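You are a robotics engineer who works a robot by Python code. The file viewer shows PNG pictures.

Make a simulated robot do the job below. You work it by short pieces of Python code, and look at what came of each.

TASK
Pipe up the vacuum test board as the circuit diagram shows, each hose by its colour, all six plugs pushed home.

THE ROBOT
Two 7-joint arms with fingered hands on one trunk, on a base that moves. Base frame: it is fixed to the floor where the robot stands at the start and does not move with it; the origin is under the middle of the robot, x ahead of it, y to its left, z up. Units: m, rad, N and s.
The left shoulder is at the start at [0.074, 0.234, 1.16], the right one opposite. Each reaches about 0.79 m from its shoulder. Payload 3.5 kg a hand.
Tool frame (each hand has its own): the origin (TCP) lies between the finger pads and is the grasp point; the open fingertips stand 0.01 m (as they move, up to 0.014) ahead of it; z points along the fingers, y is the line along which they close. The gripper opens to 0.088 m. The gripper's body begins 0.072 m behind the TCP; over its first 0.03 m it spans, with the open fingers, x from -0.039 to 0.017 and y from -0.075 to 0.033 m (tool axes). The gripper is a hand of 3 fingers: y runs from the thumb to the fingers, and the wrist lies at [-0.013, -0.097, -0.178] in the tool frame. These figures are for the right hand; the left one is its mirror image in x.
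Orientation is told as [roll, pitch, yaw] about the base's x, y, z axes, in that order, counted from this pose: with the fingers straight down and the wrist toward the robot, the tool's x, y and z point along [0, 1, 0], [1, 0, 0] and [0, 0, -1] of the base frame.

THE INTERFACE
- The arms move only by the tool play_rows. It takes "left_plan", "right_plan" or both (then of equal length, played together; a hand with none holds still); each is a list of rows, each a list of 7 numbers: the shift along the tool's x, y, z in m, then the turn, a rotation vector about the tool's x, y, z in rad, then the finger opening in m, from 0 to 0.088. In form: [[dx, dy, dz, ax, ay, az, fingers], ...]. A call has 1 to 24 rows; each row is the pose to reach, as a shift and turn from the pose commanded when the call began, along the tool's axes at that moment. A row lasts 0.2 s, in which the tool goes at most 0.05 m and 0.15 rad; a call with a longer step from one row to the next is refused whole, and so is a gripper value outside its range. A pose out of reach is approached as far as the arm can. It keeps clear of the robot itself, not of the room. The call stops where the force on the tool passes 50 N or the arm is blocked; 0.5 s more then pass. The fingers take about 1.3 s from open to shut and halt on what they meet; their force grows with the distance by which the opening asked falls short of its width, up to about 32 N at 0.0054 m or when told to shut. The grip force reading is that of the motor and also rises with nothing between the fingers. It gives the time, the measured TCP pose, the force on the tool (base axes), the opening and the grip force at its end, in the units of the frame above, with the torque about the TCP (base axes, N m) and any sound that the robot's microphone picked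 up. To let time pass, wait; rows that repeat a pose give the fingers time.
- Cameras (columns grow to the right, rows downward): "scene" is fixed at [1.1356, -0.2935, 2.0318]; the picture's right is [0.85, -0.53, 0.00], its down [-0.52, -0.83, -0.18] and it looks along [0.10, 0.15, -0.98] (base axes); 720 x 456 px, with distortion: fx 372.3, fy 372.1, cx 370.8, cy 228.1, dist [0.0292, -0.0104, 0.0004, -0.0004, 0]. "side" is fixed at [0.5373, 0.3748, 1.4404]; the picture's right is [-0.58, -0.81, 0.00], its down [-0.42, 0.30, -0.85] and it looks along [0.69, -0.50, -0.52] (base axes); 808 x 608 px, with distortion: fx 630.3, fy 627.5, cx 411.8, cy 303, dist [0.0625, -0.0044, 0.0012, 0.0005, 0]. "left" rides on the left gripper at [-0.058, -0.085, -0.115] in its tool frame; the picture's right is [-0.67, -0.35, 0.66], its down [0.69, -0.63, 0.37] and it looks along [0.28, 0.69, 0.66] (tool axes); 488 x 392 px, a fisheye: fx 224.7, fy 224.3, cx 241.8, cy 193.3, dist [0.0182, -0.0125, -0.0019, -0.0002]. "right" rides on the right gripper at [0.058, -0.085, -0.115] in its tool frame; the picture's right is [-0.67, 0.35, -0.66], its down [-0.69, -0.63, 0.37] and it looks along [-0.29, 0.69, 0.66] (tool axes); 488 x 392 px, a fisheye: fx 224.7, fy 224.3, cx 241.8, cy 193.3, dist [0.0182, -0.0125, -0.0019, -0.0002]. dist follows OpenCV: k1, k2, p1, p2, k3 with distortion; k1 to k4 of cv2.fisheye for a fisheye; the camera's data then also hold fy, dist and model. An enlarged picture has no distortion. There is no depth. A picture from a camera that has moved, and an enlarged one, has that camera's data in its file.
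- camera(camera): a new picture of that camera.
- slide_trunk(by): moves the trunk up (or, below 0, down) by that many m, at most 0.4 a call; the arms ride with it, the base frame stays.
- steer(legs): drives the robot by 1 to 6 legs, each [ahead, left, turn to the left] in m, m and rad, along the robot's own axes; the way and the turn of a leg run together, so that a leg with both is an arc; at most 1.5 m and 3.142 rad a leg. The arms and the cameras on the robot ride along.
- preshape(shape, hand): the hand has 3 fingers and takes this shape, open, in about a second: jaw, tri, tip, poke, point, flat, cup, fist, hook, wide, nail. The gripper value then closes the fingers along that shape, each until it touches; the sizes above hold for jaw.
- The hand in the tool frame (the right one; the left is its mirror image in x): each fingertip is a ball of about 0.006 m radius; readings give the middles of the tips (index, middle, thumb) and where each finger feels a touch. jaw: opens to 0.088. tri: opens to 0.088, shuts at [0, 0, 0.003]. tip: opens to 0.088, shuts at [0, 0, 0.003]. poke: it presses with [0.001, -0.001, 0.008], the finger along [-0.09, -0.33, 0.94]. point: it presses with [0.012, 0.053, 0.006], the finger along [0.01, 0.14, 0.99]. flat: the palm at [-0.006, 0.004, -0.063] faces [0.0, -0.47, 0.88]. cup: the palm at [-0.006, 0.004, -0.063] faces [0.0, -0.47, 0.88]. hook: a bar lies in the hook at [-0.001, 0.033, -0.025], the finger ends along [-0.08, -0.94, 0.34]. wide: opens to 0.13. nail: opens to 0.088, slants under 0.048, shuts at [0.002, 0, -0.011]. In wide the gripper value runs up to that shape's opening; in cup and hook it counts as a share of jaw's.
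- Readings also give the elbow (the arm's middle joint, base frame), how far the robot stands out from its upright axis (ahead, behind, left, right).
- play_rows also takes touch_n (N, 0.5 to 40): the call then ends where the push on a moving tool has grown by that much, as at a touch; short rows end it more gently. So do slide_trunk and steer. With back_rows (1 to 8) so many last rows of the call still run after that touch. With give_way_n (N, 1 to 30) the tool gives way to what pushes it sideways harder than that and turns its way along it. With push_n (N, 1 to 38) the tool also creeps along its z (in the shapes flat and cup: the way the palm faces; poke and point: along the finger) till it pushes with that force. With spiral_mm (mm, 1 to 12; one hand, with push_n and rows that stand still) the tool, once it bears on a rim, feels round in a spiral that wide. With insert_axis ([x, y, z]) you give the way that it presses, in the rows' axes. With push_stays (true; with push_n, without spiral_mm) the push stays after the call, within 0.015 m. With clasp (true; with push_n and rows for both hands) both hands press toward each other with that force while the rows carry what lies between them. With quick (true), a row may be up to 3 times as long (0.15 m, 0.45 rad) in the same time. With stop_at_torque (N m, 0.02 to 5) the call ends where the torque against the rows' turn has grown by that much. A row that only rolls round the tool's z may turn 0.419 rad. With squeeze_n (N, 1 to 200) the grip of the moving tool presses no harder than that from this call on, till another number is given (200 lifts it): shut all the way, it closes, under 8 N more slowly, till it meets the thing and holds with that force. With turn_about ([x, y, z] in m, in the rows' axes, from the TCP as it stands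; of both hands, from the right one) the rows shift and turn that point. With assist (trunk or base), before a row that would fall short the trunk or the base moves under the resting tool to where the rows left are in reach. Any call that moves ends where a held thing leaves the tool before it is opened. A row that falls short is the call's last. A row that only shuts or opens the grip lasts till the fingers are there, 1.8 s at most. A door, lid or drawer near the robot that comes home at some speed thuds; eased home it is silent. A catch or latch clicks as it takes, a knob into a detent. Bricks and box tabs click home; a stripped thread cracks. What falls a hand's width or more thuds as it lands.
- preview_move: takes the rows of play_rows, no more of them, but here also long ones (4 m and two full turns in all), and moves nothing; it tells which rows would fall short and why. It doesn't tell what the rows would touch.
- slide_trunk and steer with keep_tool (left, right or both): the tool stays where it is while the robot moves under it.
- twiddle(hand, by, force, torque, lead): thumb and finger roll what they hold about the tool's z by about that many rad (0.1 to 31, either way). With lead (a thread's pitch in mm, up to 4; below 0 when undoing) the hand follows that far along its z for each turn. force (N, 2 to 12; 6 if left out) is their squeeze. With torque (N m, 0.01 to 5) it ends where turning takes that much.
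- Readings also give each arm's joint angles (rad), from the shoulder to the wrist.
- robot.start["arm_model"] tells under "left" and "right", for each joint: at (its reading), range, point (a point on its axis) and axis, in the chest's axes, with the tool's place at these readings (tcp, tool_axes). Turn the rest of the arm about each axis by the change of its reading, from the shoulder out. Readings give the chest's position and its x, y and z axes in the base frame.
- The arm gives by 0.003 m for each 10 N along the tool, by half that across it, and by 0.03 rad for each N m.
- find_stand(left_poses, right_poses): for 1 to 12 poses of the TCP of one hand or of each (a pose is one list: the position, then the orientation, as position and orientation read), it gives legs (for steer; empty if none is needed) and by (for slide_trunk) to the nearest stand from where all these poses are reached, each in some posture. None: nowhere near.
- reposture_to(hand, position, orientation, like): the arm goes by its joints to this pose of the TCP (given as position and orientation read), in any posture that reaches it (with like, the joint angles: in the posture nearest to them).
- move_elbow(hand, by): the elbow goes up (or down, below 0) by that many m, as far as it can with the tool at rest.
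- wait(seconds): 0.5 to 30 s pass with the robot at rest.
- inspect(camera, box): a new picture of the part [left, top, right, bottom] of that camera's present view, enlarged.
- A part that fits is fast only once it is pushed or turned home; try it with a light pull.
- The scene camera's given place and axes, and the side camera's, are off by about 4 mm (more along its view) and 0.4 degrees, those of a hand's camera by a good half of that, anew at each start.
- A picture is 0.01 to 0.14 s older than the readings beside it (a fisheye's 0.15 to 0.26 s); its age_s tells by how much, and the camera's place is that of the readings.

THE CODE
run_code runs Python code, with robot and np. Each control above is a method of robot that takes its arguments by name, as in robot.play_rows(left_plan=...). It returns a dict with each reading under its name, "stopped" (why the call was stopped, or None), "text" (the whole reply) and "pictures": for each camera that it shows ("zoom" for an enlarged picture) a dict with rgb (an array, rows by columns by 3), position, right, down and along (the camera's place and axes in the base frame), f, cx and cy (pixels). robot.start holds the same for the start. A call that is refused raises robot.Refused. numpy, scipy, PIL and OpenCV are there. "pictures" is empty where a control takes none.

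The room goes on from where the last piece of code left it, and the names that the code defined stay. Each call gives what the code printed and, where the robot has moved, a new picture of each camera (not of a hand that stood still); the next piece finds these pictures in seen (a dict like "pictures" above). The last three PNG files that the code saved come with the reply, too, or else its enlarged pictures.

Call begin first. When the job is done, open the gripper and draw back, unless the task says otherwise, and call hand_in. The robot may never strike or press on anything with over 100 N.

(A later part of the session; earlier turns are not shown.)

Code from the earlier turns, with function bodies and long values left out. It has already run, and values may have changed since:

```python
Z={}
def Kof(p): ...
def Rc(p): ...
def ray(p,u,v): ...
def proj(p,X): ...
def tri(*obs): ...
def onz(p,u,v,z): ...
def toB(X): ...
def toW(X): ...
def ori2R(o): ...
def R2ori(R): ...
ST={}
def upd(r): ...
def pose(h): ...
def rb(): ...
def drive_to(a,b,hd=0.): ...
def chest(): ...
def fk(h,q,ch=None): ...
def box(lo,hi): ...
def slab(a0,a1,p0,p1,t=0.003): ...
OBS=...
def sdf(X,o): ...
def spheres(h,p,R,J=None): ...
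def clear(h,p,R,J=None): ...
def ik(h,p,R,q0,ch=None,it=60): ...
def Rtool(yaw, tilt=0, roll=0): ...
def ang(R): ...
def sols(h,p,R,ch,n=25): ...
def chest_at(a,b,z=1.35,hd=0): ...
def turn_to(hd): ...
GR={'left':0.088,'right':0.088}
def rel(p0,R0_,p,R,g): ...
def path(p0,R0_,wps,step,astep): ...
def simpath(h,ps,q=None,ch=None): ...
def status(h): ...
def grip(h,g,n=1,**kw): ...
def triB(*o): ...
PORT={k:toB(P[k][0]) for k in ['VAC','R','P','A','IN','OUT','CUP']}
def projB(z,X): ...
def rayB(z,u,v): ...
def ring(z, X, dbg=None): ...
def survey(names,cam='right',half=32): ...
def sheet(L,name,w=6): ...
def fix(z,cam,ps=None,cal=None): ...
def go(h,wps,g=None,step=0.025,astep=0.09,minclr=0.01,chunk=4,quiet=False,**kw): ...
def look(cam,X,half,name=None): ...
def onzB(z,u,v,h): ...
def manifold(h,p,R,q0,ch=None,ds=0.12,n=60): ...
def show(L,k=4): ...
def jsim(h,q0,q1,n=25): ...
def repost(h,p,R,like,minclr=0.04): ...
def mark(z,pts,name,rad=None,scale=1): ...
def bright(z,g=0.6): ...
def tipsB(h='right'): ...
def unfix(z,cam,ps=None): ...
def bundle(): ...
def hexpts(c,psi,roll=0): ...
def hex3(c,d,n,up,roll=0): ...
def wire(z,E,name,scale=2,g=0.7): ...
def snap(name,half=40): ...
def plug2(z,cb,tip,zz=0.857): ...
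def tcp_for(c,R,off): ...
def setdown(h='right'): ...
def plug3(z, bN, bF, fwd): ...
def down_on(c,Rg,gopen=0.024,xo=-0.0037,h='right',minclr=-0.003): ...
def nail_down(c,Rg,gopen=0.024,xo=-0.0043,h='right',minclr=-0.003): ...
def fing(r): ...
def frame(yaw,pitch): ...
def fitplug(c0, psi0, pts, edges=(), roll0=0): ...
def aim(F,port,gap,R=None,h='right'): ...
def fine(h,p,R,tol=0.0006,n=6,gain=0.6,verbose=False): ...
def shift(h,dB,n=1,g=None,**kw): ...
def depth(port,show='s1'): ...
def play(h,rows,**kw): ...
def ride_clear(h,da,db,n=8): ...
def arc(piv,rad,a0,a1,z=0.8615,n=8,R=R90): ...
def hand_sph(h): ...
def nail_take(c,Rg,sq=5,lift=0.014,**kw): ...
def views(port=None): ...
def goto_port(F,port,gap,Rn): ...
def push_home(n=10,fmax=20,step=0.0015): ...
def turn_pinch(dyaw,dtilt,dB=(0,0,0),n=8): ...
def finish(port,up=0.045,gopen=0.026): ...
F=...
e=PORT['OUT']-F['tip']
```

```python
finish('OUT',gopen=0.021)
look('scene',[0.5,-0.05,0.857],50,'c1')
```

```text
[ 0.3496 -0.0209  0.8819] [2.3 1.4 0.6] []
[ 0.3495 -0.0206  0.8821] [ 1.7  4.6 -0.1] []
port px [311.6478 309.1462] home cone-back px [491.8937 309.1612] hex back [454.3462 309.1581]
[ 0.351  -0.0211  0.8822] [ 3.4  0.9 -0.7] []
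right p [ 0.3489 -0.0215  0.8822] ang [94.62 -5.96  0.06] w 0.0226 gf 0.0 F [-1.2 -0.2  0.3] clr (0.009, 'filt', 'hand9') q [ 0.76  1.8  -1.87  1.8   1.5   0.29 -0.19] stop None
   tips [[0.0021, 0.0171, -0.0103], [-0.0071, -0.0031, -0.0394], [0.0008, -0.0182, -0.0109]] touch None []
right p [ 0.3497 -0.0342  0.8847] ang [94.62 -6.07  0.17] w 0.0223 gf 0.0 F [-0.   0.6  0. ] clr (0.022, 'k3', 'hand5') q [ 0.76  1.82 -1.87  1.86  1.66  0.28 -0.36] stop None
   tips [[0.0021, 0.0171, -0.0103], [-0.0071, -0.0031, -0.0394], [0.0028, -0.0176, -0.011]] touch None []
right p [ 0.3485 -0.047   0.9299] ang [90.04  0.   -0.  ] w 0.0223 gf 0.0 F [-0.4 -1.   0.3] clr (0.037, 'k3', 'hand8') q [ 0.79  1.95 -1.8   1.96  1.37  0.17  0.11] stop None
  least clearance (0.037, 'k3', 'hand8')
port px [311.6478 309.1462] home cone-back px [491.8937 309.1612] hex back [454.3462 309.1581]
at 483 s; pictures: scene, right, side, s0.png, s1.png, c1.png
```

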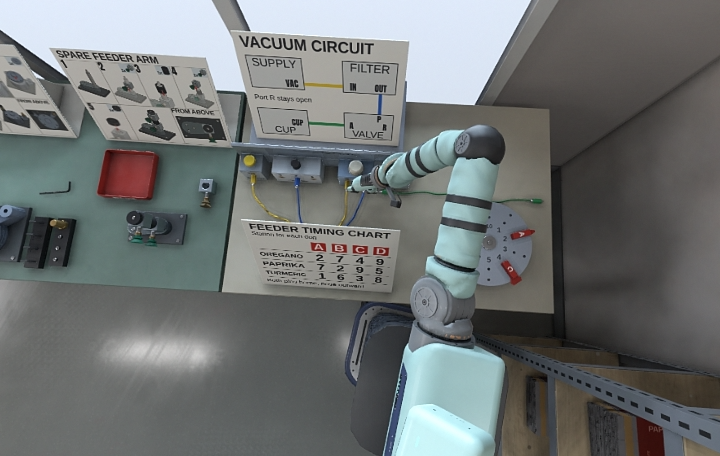

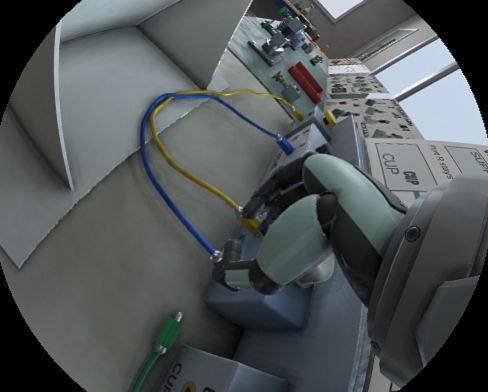

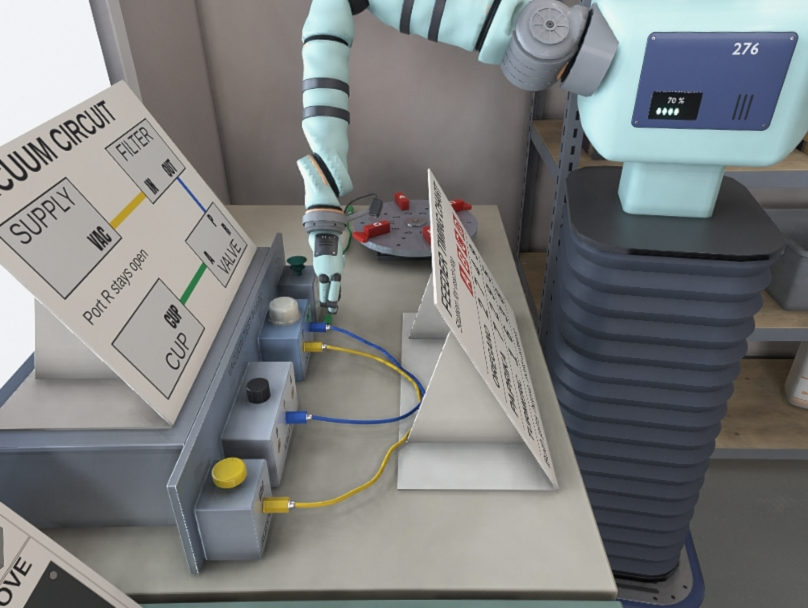

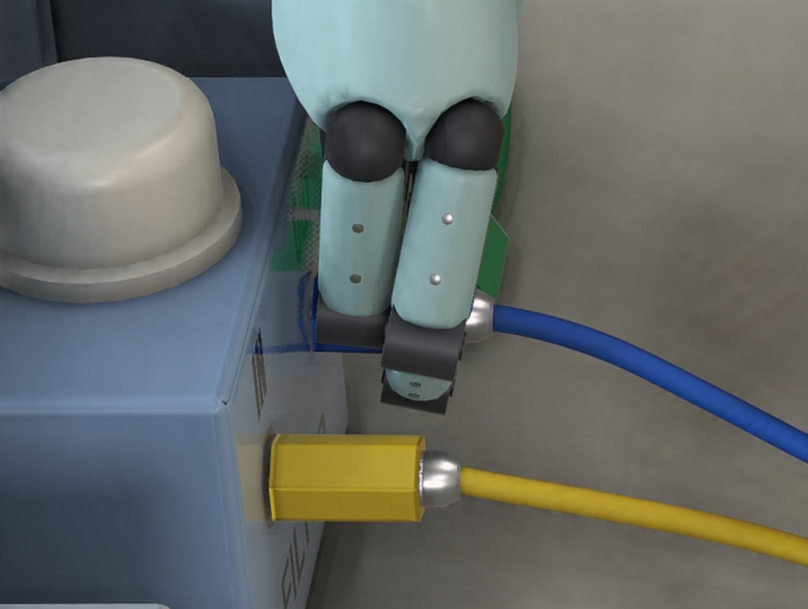

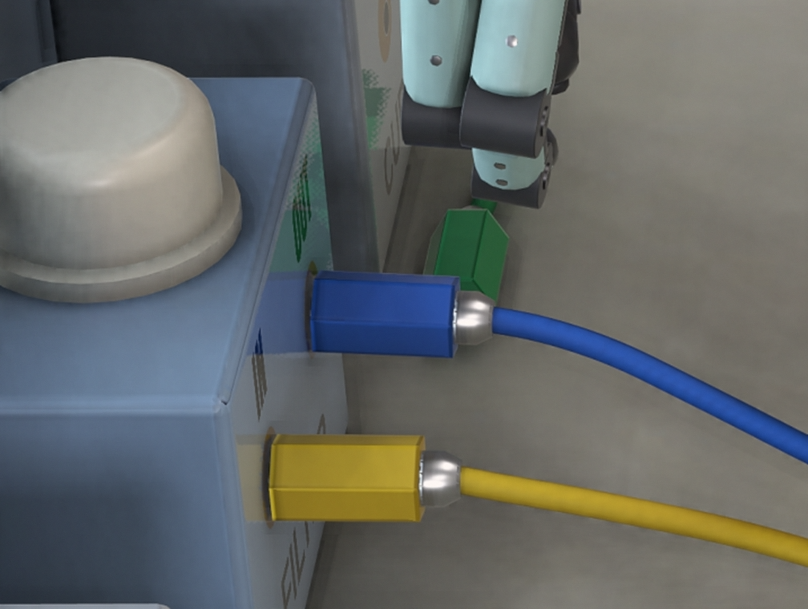

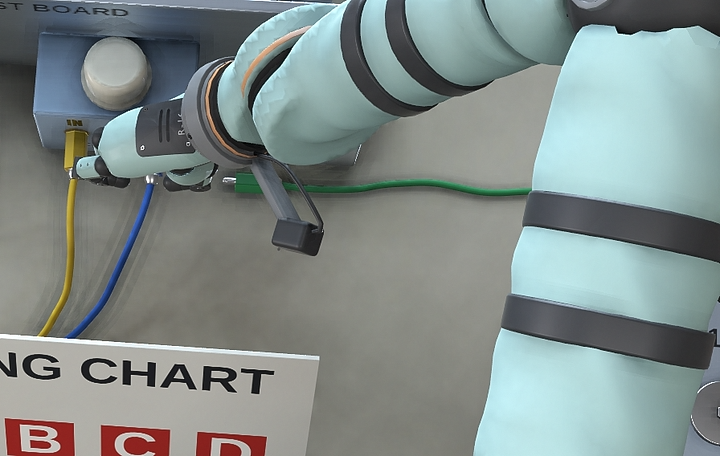

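```python
I3=np.eye(3)
for k in['VAC','P','IN','OUT']: OBS['plug'+k]=(PORT[k]+[0,-0.018,0],I3,np.array([0.008,0.018,0.008]))
r=go('right',[([0.45,-0.07,0.94],Rtool(100)),([0.54,-0.06,0.93],Rtool(115))],step=0.02,chunk=6)
upd(robot.wait(seconds=0.5))
look('scene',[0.66,-0.05,0.857],70,'c1');look('side',[0.68,-0.1,0.86],60,'s1');look('right',[0.5,-0.03,0.857],80,'h1')
for ps_ in(120,135,150,165,180):
    print(ps_,[[ (round(clear('right',np.array([a,b,0.846]),Rtool(ps_))[0]*1000)) for b in(-0.04,-0.055,-0.07,-0.085,-0.1)] for a in(0.43,0.45,0.47,0.49)])
print(hand_sph('right'))
```

```text
right p [ 0.539  -0.0565  0.9304] ang [114.9   -0.11  -0.06] w 0.0223 gf 0.1 F [ 0.3 -0.1 -0.4] clr (0.071, 'cup', 'hand8') q [ 0.45  2.07 -1.99  1.87  0.5   0.87 -0.01] stop None
  least clearance (0.069, 'k4', 'hand9')
120 [[-11, -6, 9, 22, 35], [-5, -1, 11, 25, 36], [-5, 9, 20, 31, 41], [4, 15, 27, 41, 41]]
135 [[-19, -14, -1, 11, 23], [-18, -7, -1, 13, 26], [-8, 0, 7, 21, 29], [-3, 7, 20, 29, 36]]
150 [[-21, -16, -5, 4, 16], [-21, -14, -5, 4, 16], [-14, -7, -5, 9, 20], [-10, 0, 8, 19, 26]]
165 [[-16, -10, -6, 2, 13], [-21, -19, -7, 2, 13], [-21, -14, -7, 2, 13], [-13, -7, -4, 7, 18]]
180 [[-18, -7, -2, -2, 5], [-21, -14, -6, 2, 14], [-21, -19, -6, 2, 13], [-20, -14, -6, 2, 14]]
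[[-0.012  -0.098  -0.178   0.047 ]
 [-0.012  -0.084  -0.16    0.042 ]
 [-0.012  -0.068  -0.138   0.036 ]
 [-0.012  -0.052  -0.115   0.025 ]
 [-0.008  -0.03   -0.09    0.024 ]
 [-0.004  -0.005  -0.072   0.02  ]
 [ 0.062  -0.092  -0.122   0.022 ]
 [ 0.035  -0.08   -0.122   0.012 ]
 [-0.002   0.03   -0.045   0.014 ]
 [ 0.     -0.035  -0.05    0.014 ]
 [ 0.016  -0.054  -0.118   0.009 ]
 [ 0.0078 -0.0382 -0.1299  0.009 ]
 [-0.012  -0.0316 -0.1348  0.009 ]
 [-0.0318 -0.0382 -0.1299  0.009 ]
 [-0.04   -0.054  -0.118   0.009 ]
 [-0.0318 -0.0698 -0.1061  0.009 ]
 [-0.012  -0.0764 -0.1012  0.009 ]
 [ 0.0078 -0.0698 -0.1061  0.009 ]]
at 486 s; pictures: scene, right, side, c1.png, s1.png, h1.png
```

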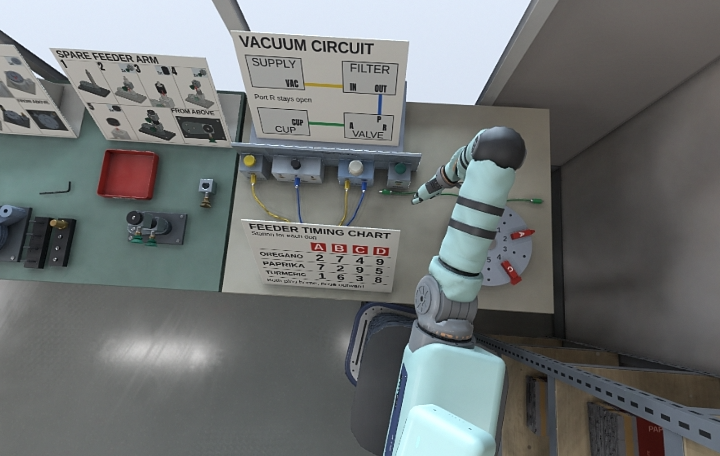

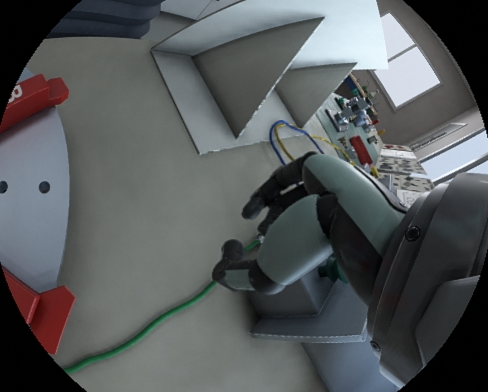

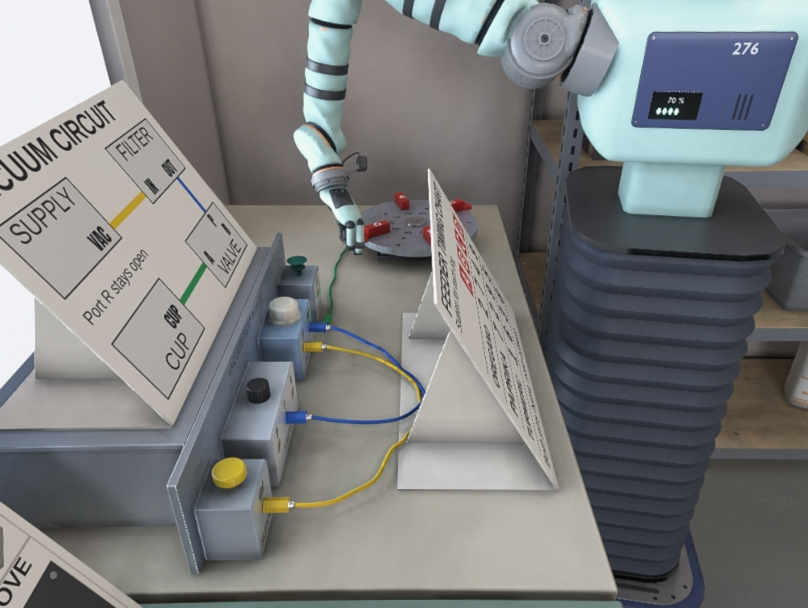

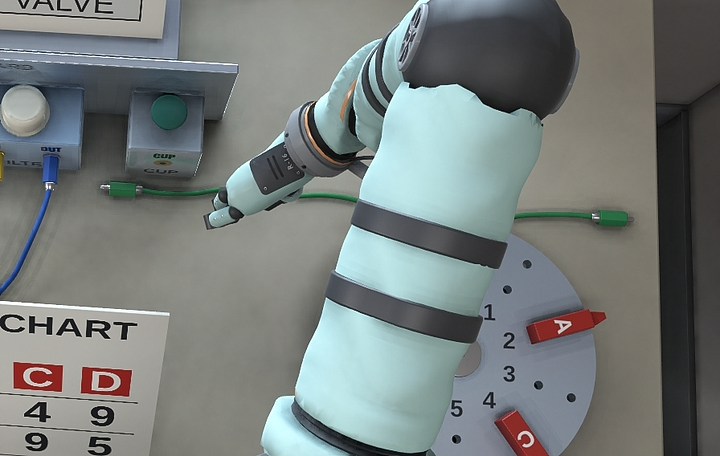

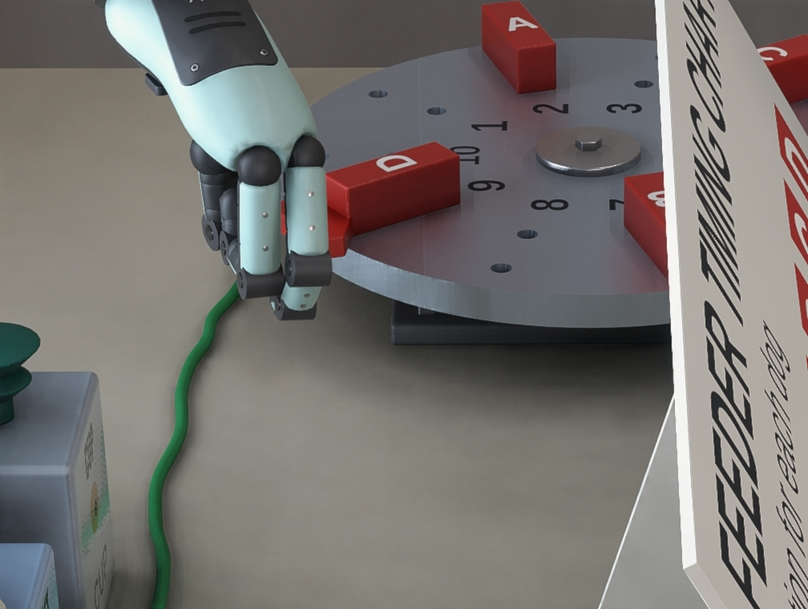

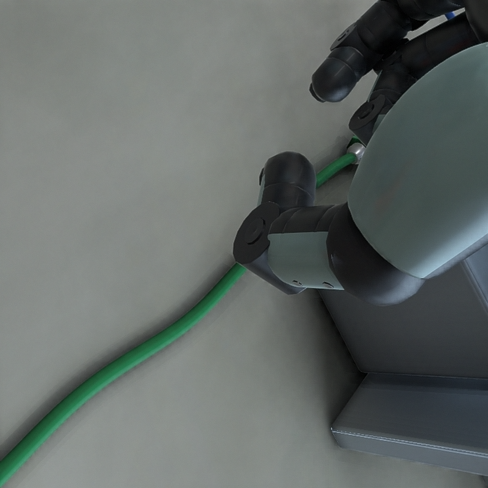

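```python
for uv in[(145,191),(175,194),(200,192),(218,191),(305,196),(350,200),(520,215),(590,215),(610,218)]: print(np.round(onzB(Z['c1'],*uv,0.8525),4))
for uv in[(350,158),(320,180),(238,268),(180,328),(100,382),(5,475)]: print('h',np.round(onzB(Z['h1'],*uv,0.8525),4))
upd(robot.preshape(shape='poke',hand='right'));GR['right']=ST['right_gripper_width'];status('right');print(ST['right_fingertips'])
for y in(110,120,130):
    print(y,[clear('right',np.array([a,-0.008,0.860]),Rtool(y)) for a in(0.51,0.515,0.52,0.525)])
```

```text
[ 0.4434 -0.021   0.8525]
[ 0.4735 -0.0222  0.8525]
[ 0.4984 -0.0186  0.8525]
[ 0.5163 -0.0165  0.8525]
[ 0.6034 -0.0163  0.8525]
[ 0.6483 -0.0176  0.8525]
[ 0.8177 -0.0226  0.8525]
[ 0.8873 -0.0183  0.8525]
[ 0.9071 -0.0201  0.8525]
h [ 0.435  -0.0203  0.8525]
h [ 0.4603 -0.0214  0.8525]
h [ 0.5206 -0.015   0.8525]
h [ 0.5516 -0.0123  0.8525]
h [ 0.5813 -0.0162  0.8525]
h [ 0.6115 -0.0137  0.8525]
right p [ 0.5384 -0.0565  0.9304] ang [114.85  -0.11   0.06] w 0.0 gf 0.0 F [-0.2  0.5  0.4] clr (0.071, 'cup', 'hand8') q [ 0.45  2.07 -1.99  1.87  0.5   0.87 -0.  ] stop None
[[0.0008, 0.0065, 0.003], [-0.0069, -0.0039, -0.0375], [0.0096, 0.0018, -0.0323]]
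110 [(0.0, 'cup', 'hand8'), (0.0, 'cup', 'hand8'), (0.0, 'cup', 'hand8'), (0.001, 'cup', 'hand8')]
120 [(0.002, 'cup', 'hand5'), (0.005, 'cup', 'hand8'), (0.005, 'cup', 'hand8'), (0.006, 'cup', 'hand8')]
130 [(-0.004, 'board', 'hand14'), (0.001, 'board', 'hand14'), (0.006, 'board', 'hand14'), (0.011, 'board', 'hand14')]
at 488 s; pictures: scene, right, side
```

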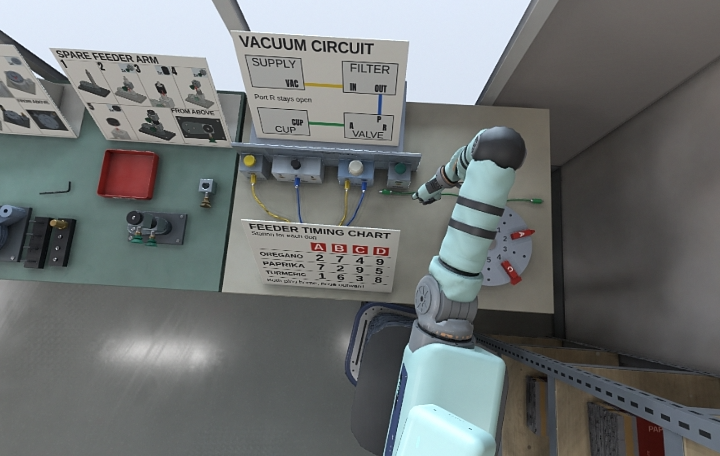

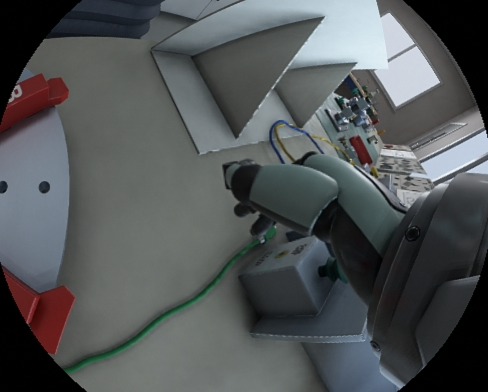

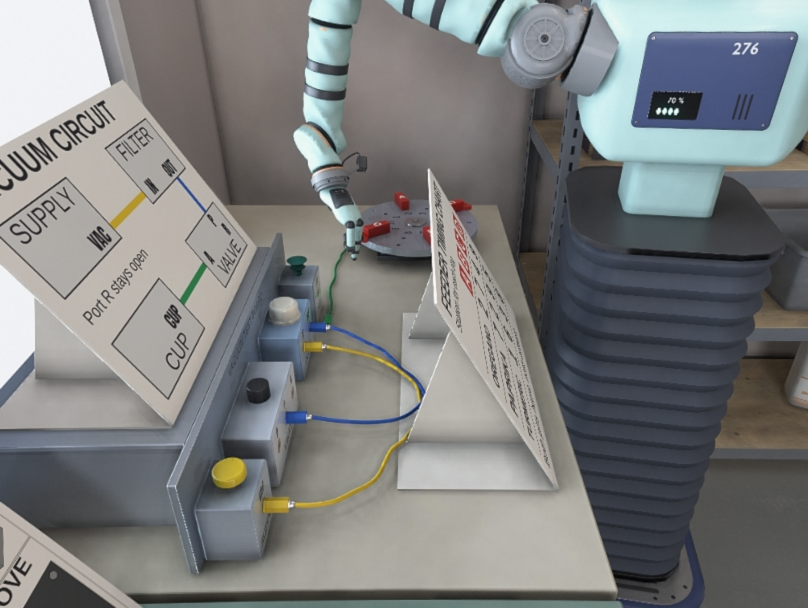

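```python
Rk=Rtool(118,-6)
ball=np.array([0.0008,0.0065,0.003])
pk=np.array([0.526,-0.0035,0.857])-Rk@ball
print(pk,clear('right',pk,Rk),clear('right',pk+[0,0,0.03],Rk))
r=go('right',[(pk+[0,0,0.04],Rk),(pk+[0,0,0.010],Rk)],step=0.01,chunk=6,minclr=0.004)
if r:
    go('right',[(pk+[0,0,-0.005],Rk)],step=0.0015,chunk=12,minclr=0.003,touch_n=2)
    upd(robot.wait(seconds=0.5));status('right')
    look('right',[0.526,-0.01,0.855],45,'h1');look('side',[0.526,-0.01,0.86],35,'s1')
```

```text
[ 0.5315 -0.      0.8601] (0.006, 'cup', 'hand8') (0.009, 'cup', 'hand8')
right p [0.5319 0.0001 0.8715] ang [118.17  -6.25  -0.34] w 0.0 gf 0.1 F [-0.   0.4 -0.1] clr (0.007, 'cup', 'hand8') q [ 0.4   1.81 -2.    1.55  0.61  1.01 -0.18] stop None
  least clearance (0.007, 'cup', 'hand8')
STOPPED stopped in row 10 (right hand): the force on the tool changed by as much as was asked; the commanded pose now lies on the row's line, as far along as the tool got
right p [ 0.5319 -0.001   0.8599] ang [118.11  -6.13  -0.06] w 0.0 gf 0.2 F [-0.1  0.4  0.6] clr (0.008, 'cup', 'hand8') q [ 0.46  1.76 -2.09  1.52  0.65  1.03 -0.22] stop stopped in row 10 (right hand): the force on the tool changed by as much as was asked; the commanded pose now lies on the row's line, as far along as the tool got
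right p [ 0.5319 -0.0011  0.8599] ang [118.11  -6.13  -0.06] w 0.0 gf 0.1 F [ 0.4 -0.4  0.7] clr (0.008, 'cup', 'hand8') q [ 0.46  1.76 -2.09  1.51  0.65  1.03 -0.22] stop None
at 494 s; pictures: scene, right, side, h1.png, s1.png
```

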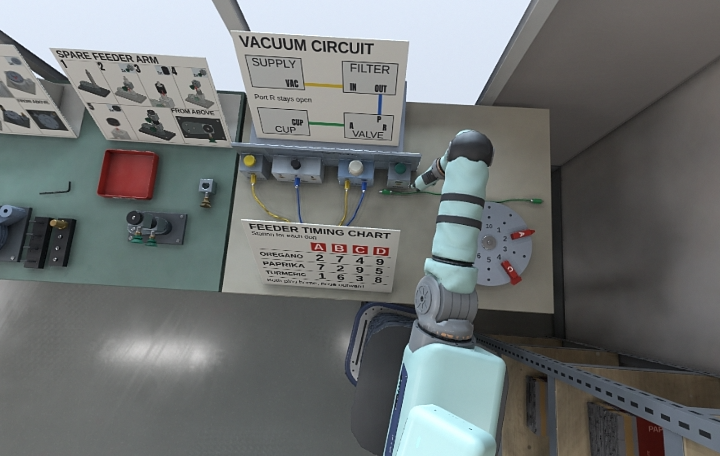

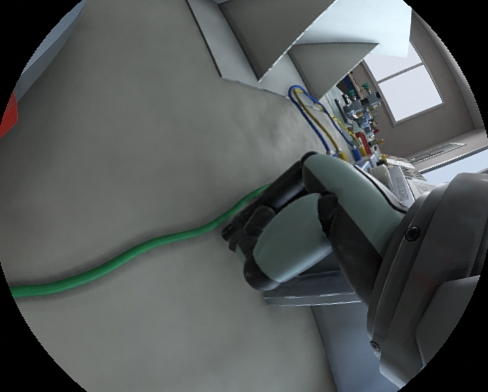

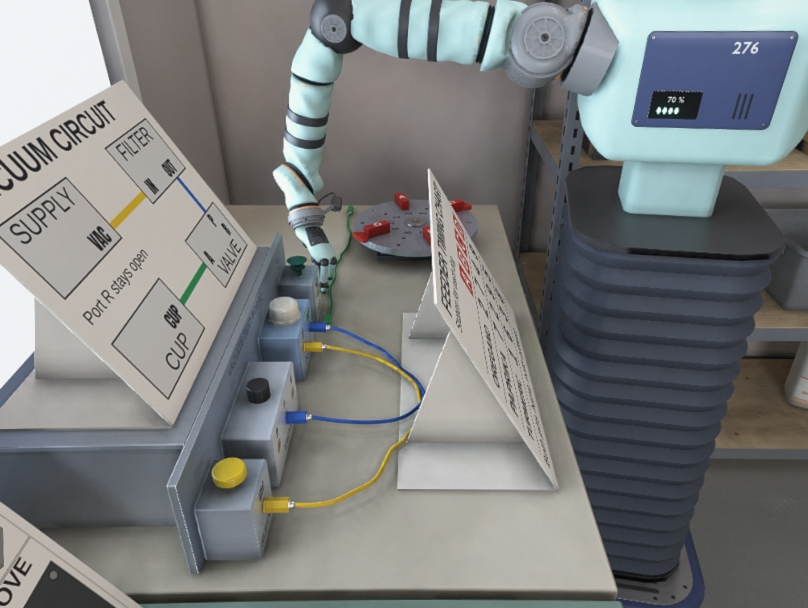

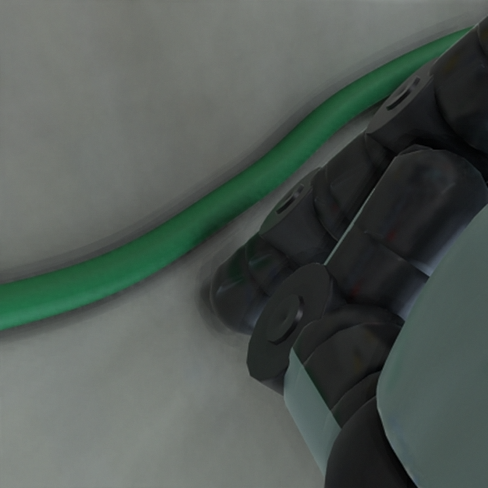

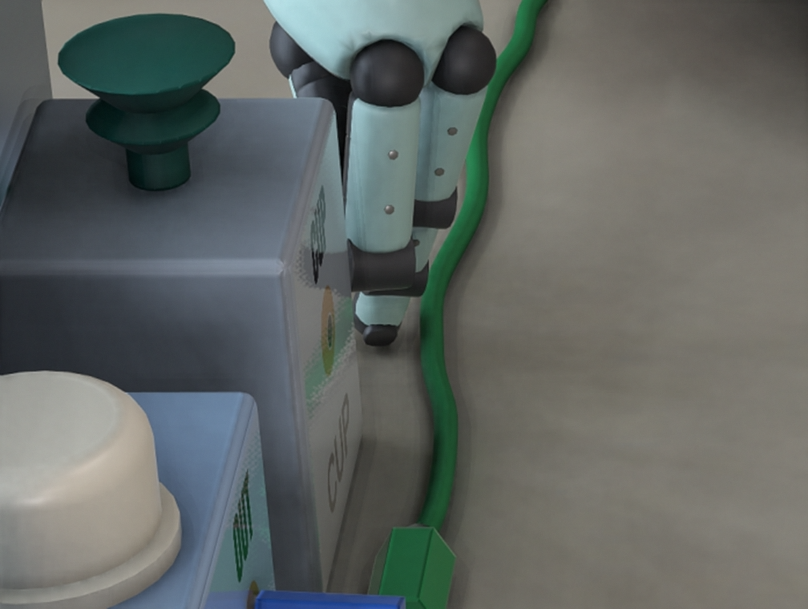

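```python
zk=0.8603
r=go('right',[([0.528,-0.03,zk],Rk),([0.508,-0.075,zk],Rk)],step=0.005,chunk=24,minclr=0.003)
upd(robot.wait(seconds=0.5))
look('side',[0.5,-0.06,0.86],60,'s1');look('scene',[0.5,-0.06,0.857],40,'c1')
```

```text
right p [ 0.5077 -0.0746  0.8598] ang [117.83  -5.84   0.34] w 0.0 gf 0.0 F [ 0.9 -0.4  1.1] clr (0.046, 'disc', 'hand6') q [ 0.48  1.83 -2.03  1.84  0.89  0.78 -0.4 ] stop None
  least clearance (0.046, 'disc', 'hand6')
at 498 s; pictures: scene, right, side, s1.png, c1.png
```

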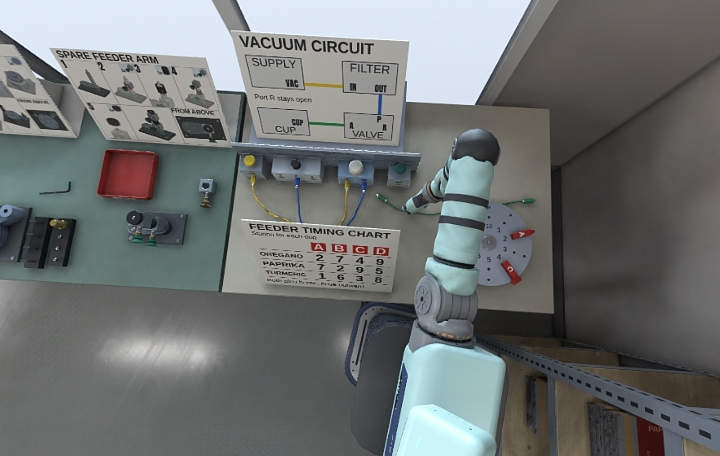

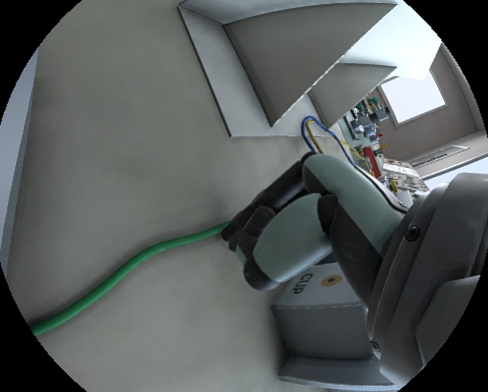

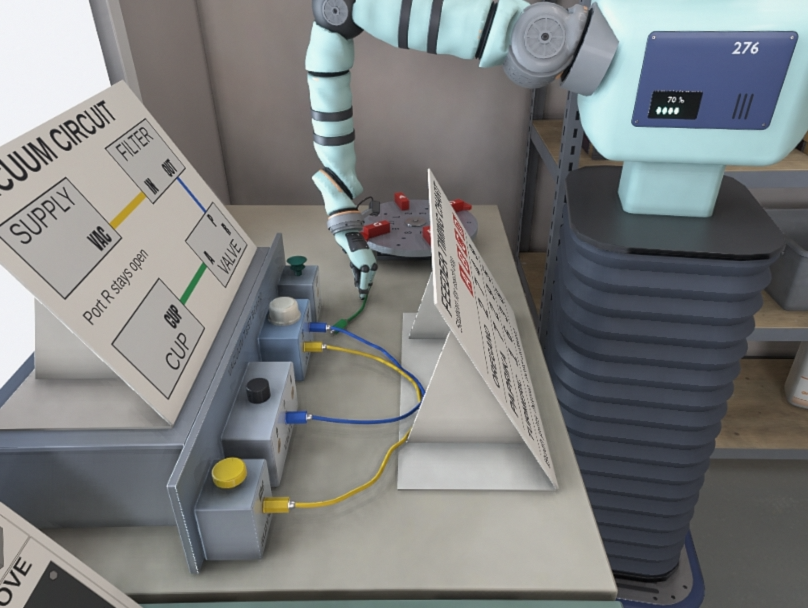

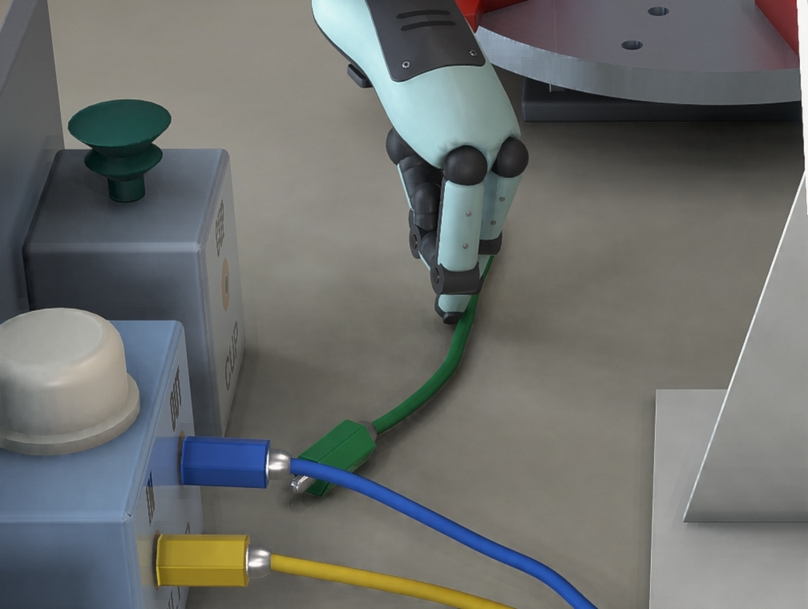

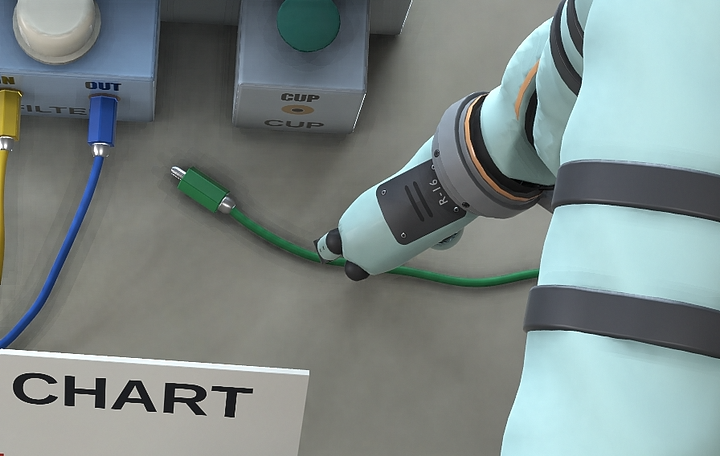

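```python
for uv in[(172,170),(235,208),(255,226),(280,241),(310,255)]: print(np.round(onzB(Z['c1'],*uv,0.854),4))
hp=onzB(Z['c1'],262,230,0.8525)
Rk=Rtool(100,-4)
bp=hp+0.0125*np.array([np.cos(np.radians(58)),np.sin(np.radians(58)),0]);bp[2]=0.857
pk=bp-Rk@ball;print(pk,clear('right',pk,Rk))
p,R=pose('right')
r=go('right',[(p+[0,0.004,0.018],R),(pk+[0,0,0.018],Rk),(pk+[0,0,0.008],Rk)],step=0.01,chunk=6,minclr=0.004)
if r:
    go('right',[(pk+[0,0,-0.005],Rk)],step=0.0015,chunk=12,minclr=0.003,touch_n=2)
    p,R=pose('right')
    if p[2]<0.862:
        r=go('right',[([pk[0]+0.02,pk[1]-0.04,zk],Rk),([pk[0]+0.034,pk[1]-0.062,zk],Rk)],step=0.005,chunk=24,minclr=0.003)
upd(robot.wait(seconds=0.5))
look('side',[0.48,-0.09,0.86],60,'s1');look('scene',[0.5,-0.09,0.857],40,'c1')
```

```text
[ 0.3895 -0.0318  0.854 ]
[ 0.4268 -0.052   0.854 ]
[ 0.4388 -0.0618  0.854 ]
[ 0.4535 -0.0697  0.854 ]
[ 0.471  -0.0768  0.854 ]
[ 0.4559 -0.0512  0.86  ] (0.025, 'cup', 'hand4')
right p [ 0.4573 -0.0502  0.868 ] ang [100.24  -3.84   0.  ] w 0.0 gf 0.1 F [ 0.2  0.4 -0.4] clr (0.029, 'cup', 'hand4') q [ 0.54  1.86 -1.96  1.87  1.19  0.62 -0.25] stop None
  least clearance (0.029, 'cup', 'hand4')
STOPPED stopped in row 8 (right hand): the force on the tool changed by as much as was asked; the commanded pose now lies on the row's line, as far along as the tool got
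right p [ 0.4573 -0.0528  0.8596] ang [100.24  -3.84   0.  ] w 0.0 gf 0.0 F [ 0.1 -0.   0. ] clr (0.026, 'cup', 'hand4') q [ 0.53  1.83 -1.96  1.86  1.22  0.63 -0.29] stop stopped in row 8 (right hand): the force on the tool changed by as much as was asked; the commanded pose now lies on the row's line, as far along as the tool got
right p [ 0.489  -0.1145  0.8595] ang [99.89 -4.01  0.11] w 0.0 gf 0.0 F [-0.2  0.6  1.3] clr (0.052, 'disc', 'hand6') q [ 0.44  1.83 -1.99  2.06  1.46  0.75 -0.7 ] stop None
  least clearance (0.052, 'disc', 'hand6')
at 507 s; pictures: scene, right, side, s1.png, c1.png
```

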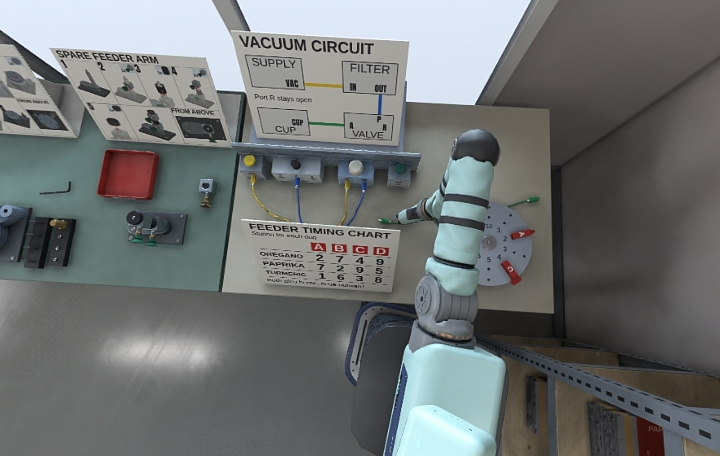

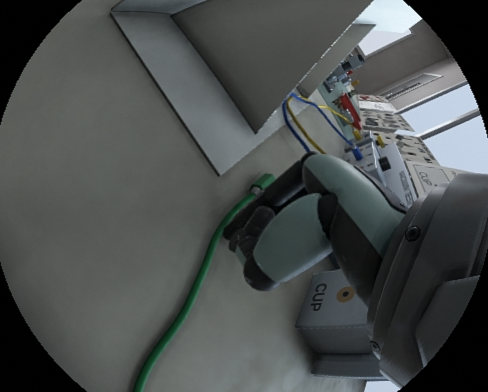

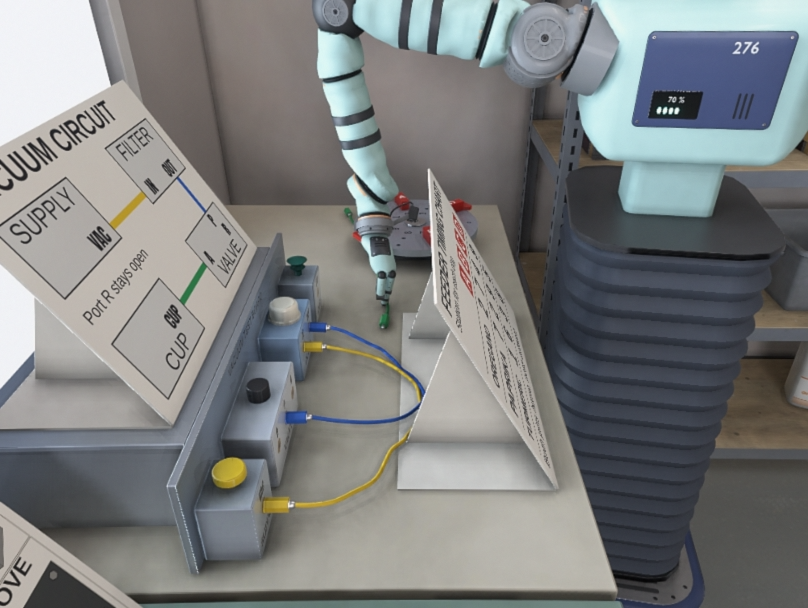

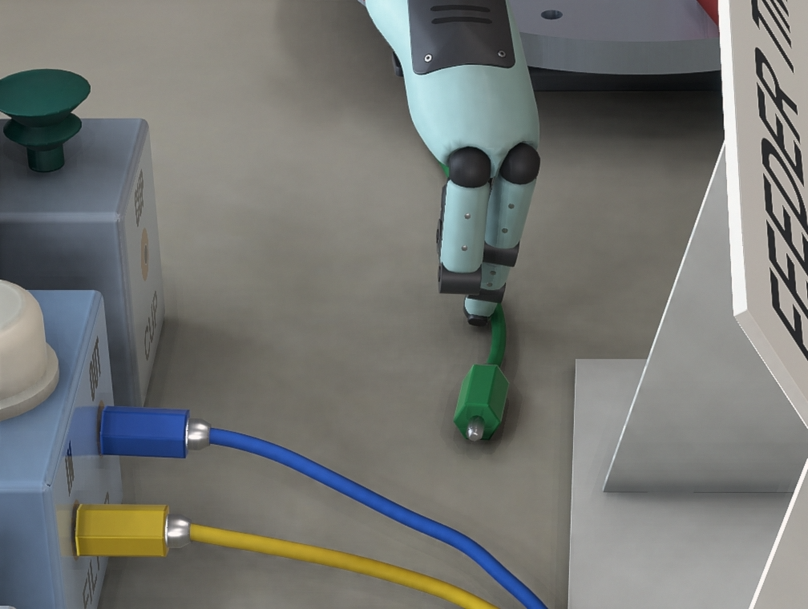

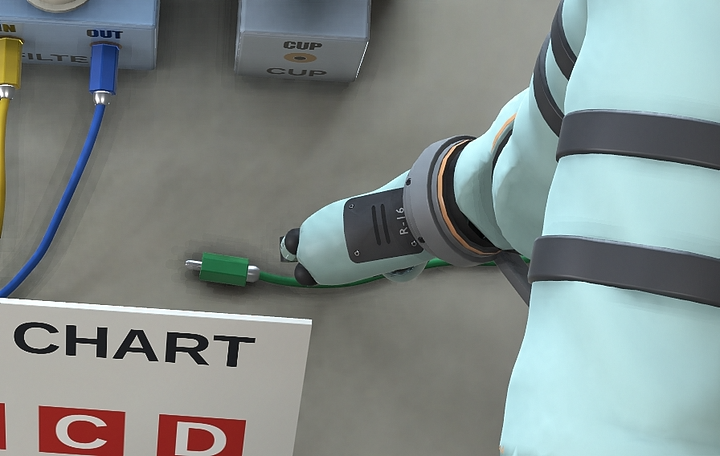

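```python
p,R=pose('right')
r=go('right',[(p+[0,0.003,0.012],R),(p+[0,0.003,0.05],Rtool(110))],step=0.01,chunk=6,minclr=0.004)
upd(robot.preshape(shape='nail',hand='right'));GR['right']=0.024
play('right',[[0,0,0,0,0,0,0.024]])
upd(robot.wait(seconds=0.5))
look('scene',[0.43,-0.113,0.857],16,'c1');look('side',[0.43,-0.113,0.86],35,'s1');look('scene',[0.7,-0.09,0.857],65,'c2')
```

```text
right p [ 0.4886 -0.1099  0.908 ] ang [110.09  -0.29   0.23] w 0.0 gf 0.1 F [ 0.7 -0.7  0.2] clr (0.086, 'gus2', 'hand8') q [ 0.45  2.02 -1.9   2.08  0.94  0.6  -0.2 ] stop None
  least clearance (0.086, 'gus2', 'hand8')
right p [ 0.4886 -0.1101  0.9081] ang [109.86  -0.23   0.23] w 0.0222 gf 0.2 F [ 0.1 -0.7 -0.1] clr (0.086, 'gus2', 'hand8') q [ 0.45  2.02 -1.9   2.08  0.94  0.6  -0.2 ] stop None
   tips [[0.0023, 0.0145, -0.011], [-0.007, -0.0026, -0.0413], [0.0011, -0.0175, -0.0113]] touch None []
at 512 s; pictures: scene, right, side, c1.png, s1.png, c2.png
```

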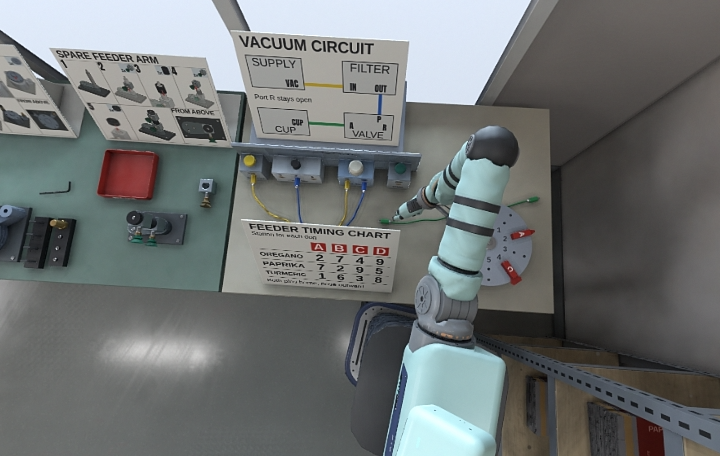

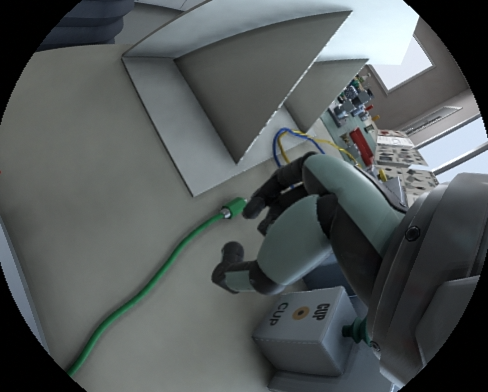

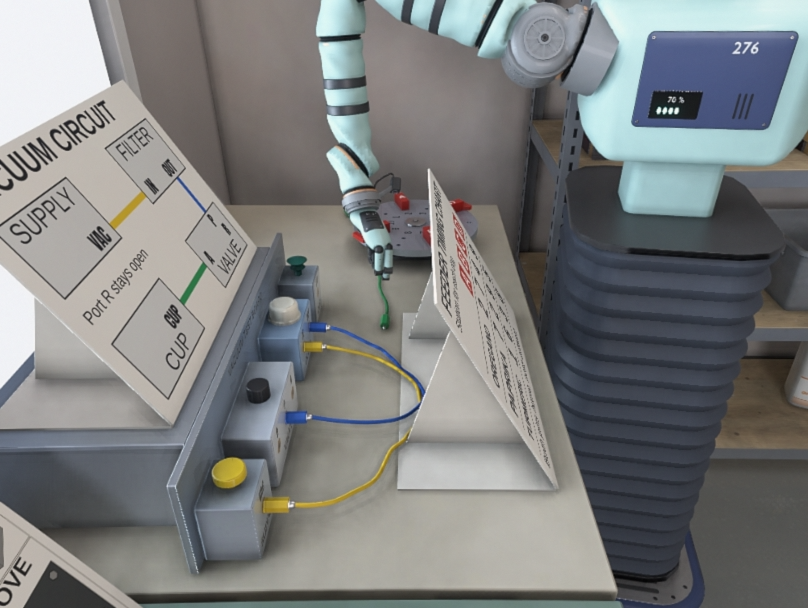

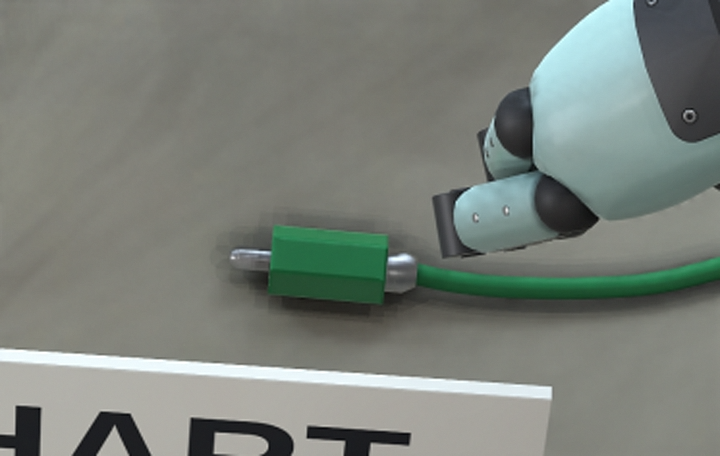

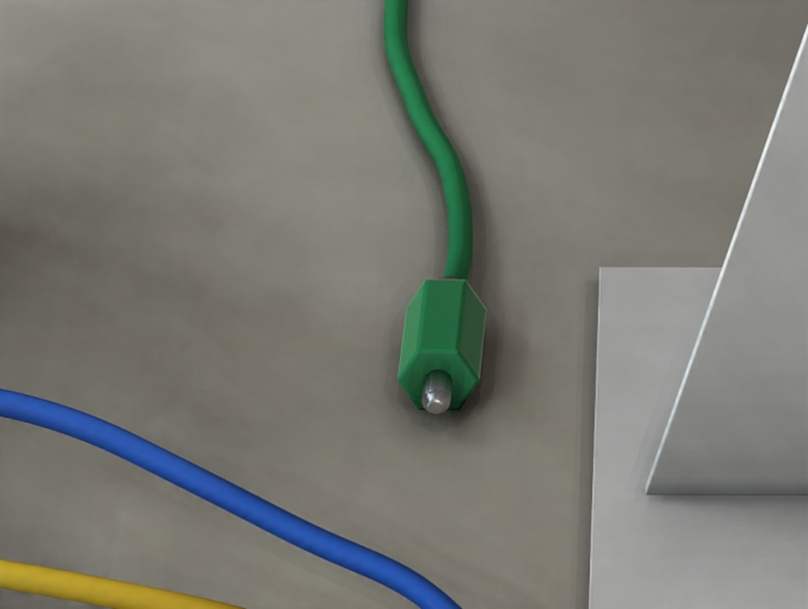

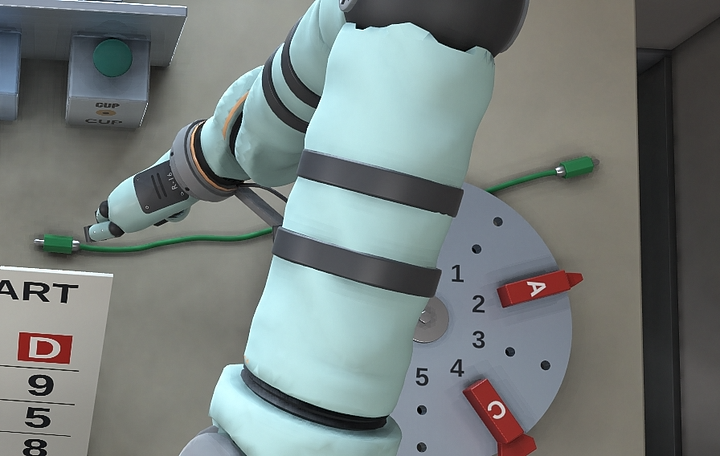

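```python
c,psi=plug2(Z['c1'],(417,274),(230,259))
print(onzB(Z['s1'],598,267,0.853),onzB(Z['s1'],590,590,0.853),onzB(Z['s1'],646,493,0.853))
psi%=360
Rg=Rtool(psi);pg=tcp_for(c,Rg,[-0.0045,-0.0005,-0.011])
wp=[([0.46,-0.11,0.905],Rtool(145)),([pg[0],pg[1],0.88],Rg)]
p0,R0_=pose('right');w=simpath('right',path(p0,R0_,wp+[(pg,Rg)],0.015,0.08));print(w)
if w[0][0]>0.006:
    r=go('right',wp,g=0.024,step=0.015,astep=0.07,chunk=5)
    upd(robot.wait(seconds=0.5))
    look('right',c,42,'h1');look('side',c+[0,0,0.02],60,'s1')
```

```text
len 0.042232642058182564 c [ 0.4224 -0.12    0.857 ] psi 178.88239422713247
[ 0.4569 -0.15    0.853 ] [ 0.3448 -0.1495  0.853 ] [ 0.3763 -0.1598  0.853 ]
((0.022, 'gus2', 'hand8'), 0, array([ 0.56,  1.64, -1.61,  1.67, -0.75,  0.9 ,  0.46]))
right p [ 0.4276 -0.1199  0.8796] ang [178.8   -0.17  -0.06] w 0.0247 gf 0.2 F [-0.6  0.9 -0.1] clr (0.033, 'gus2', 'hand8') q [ 0.55  1.75 -1.56  1.78 -0.78  0.93  0.48] stop None
  least clearance (0.033, 'gus2', 'hand8')
at 518 s; pictures: scene, right, side, h1.png, s1.png
```

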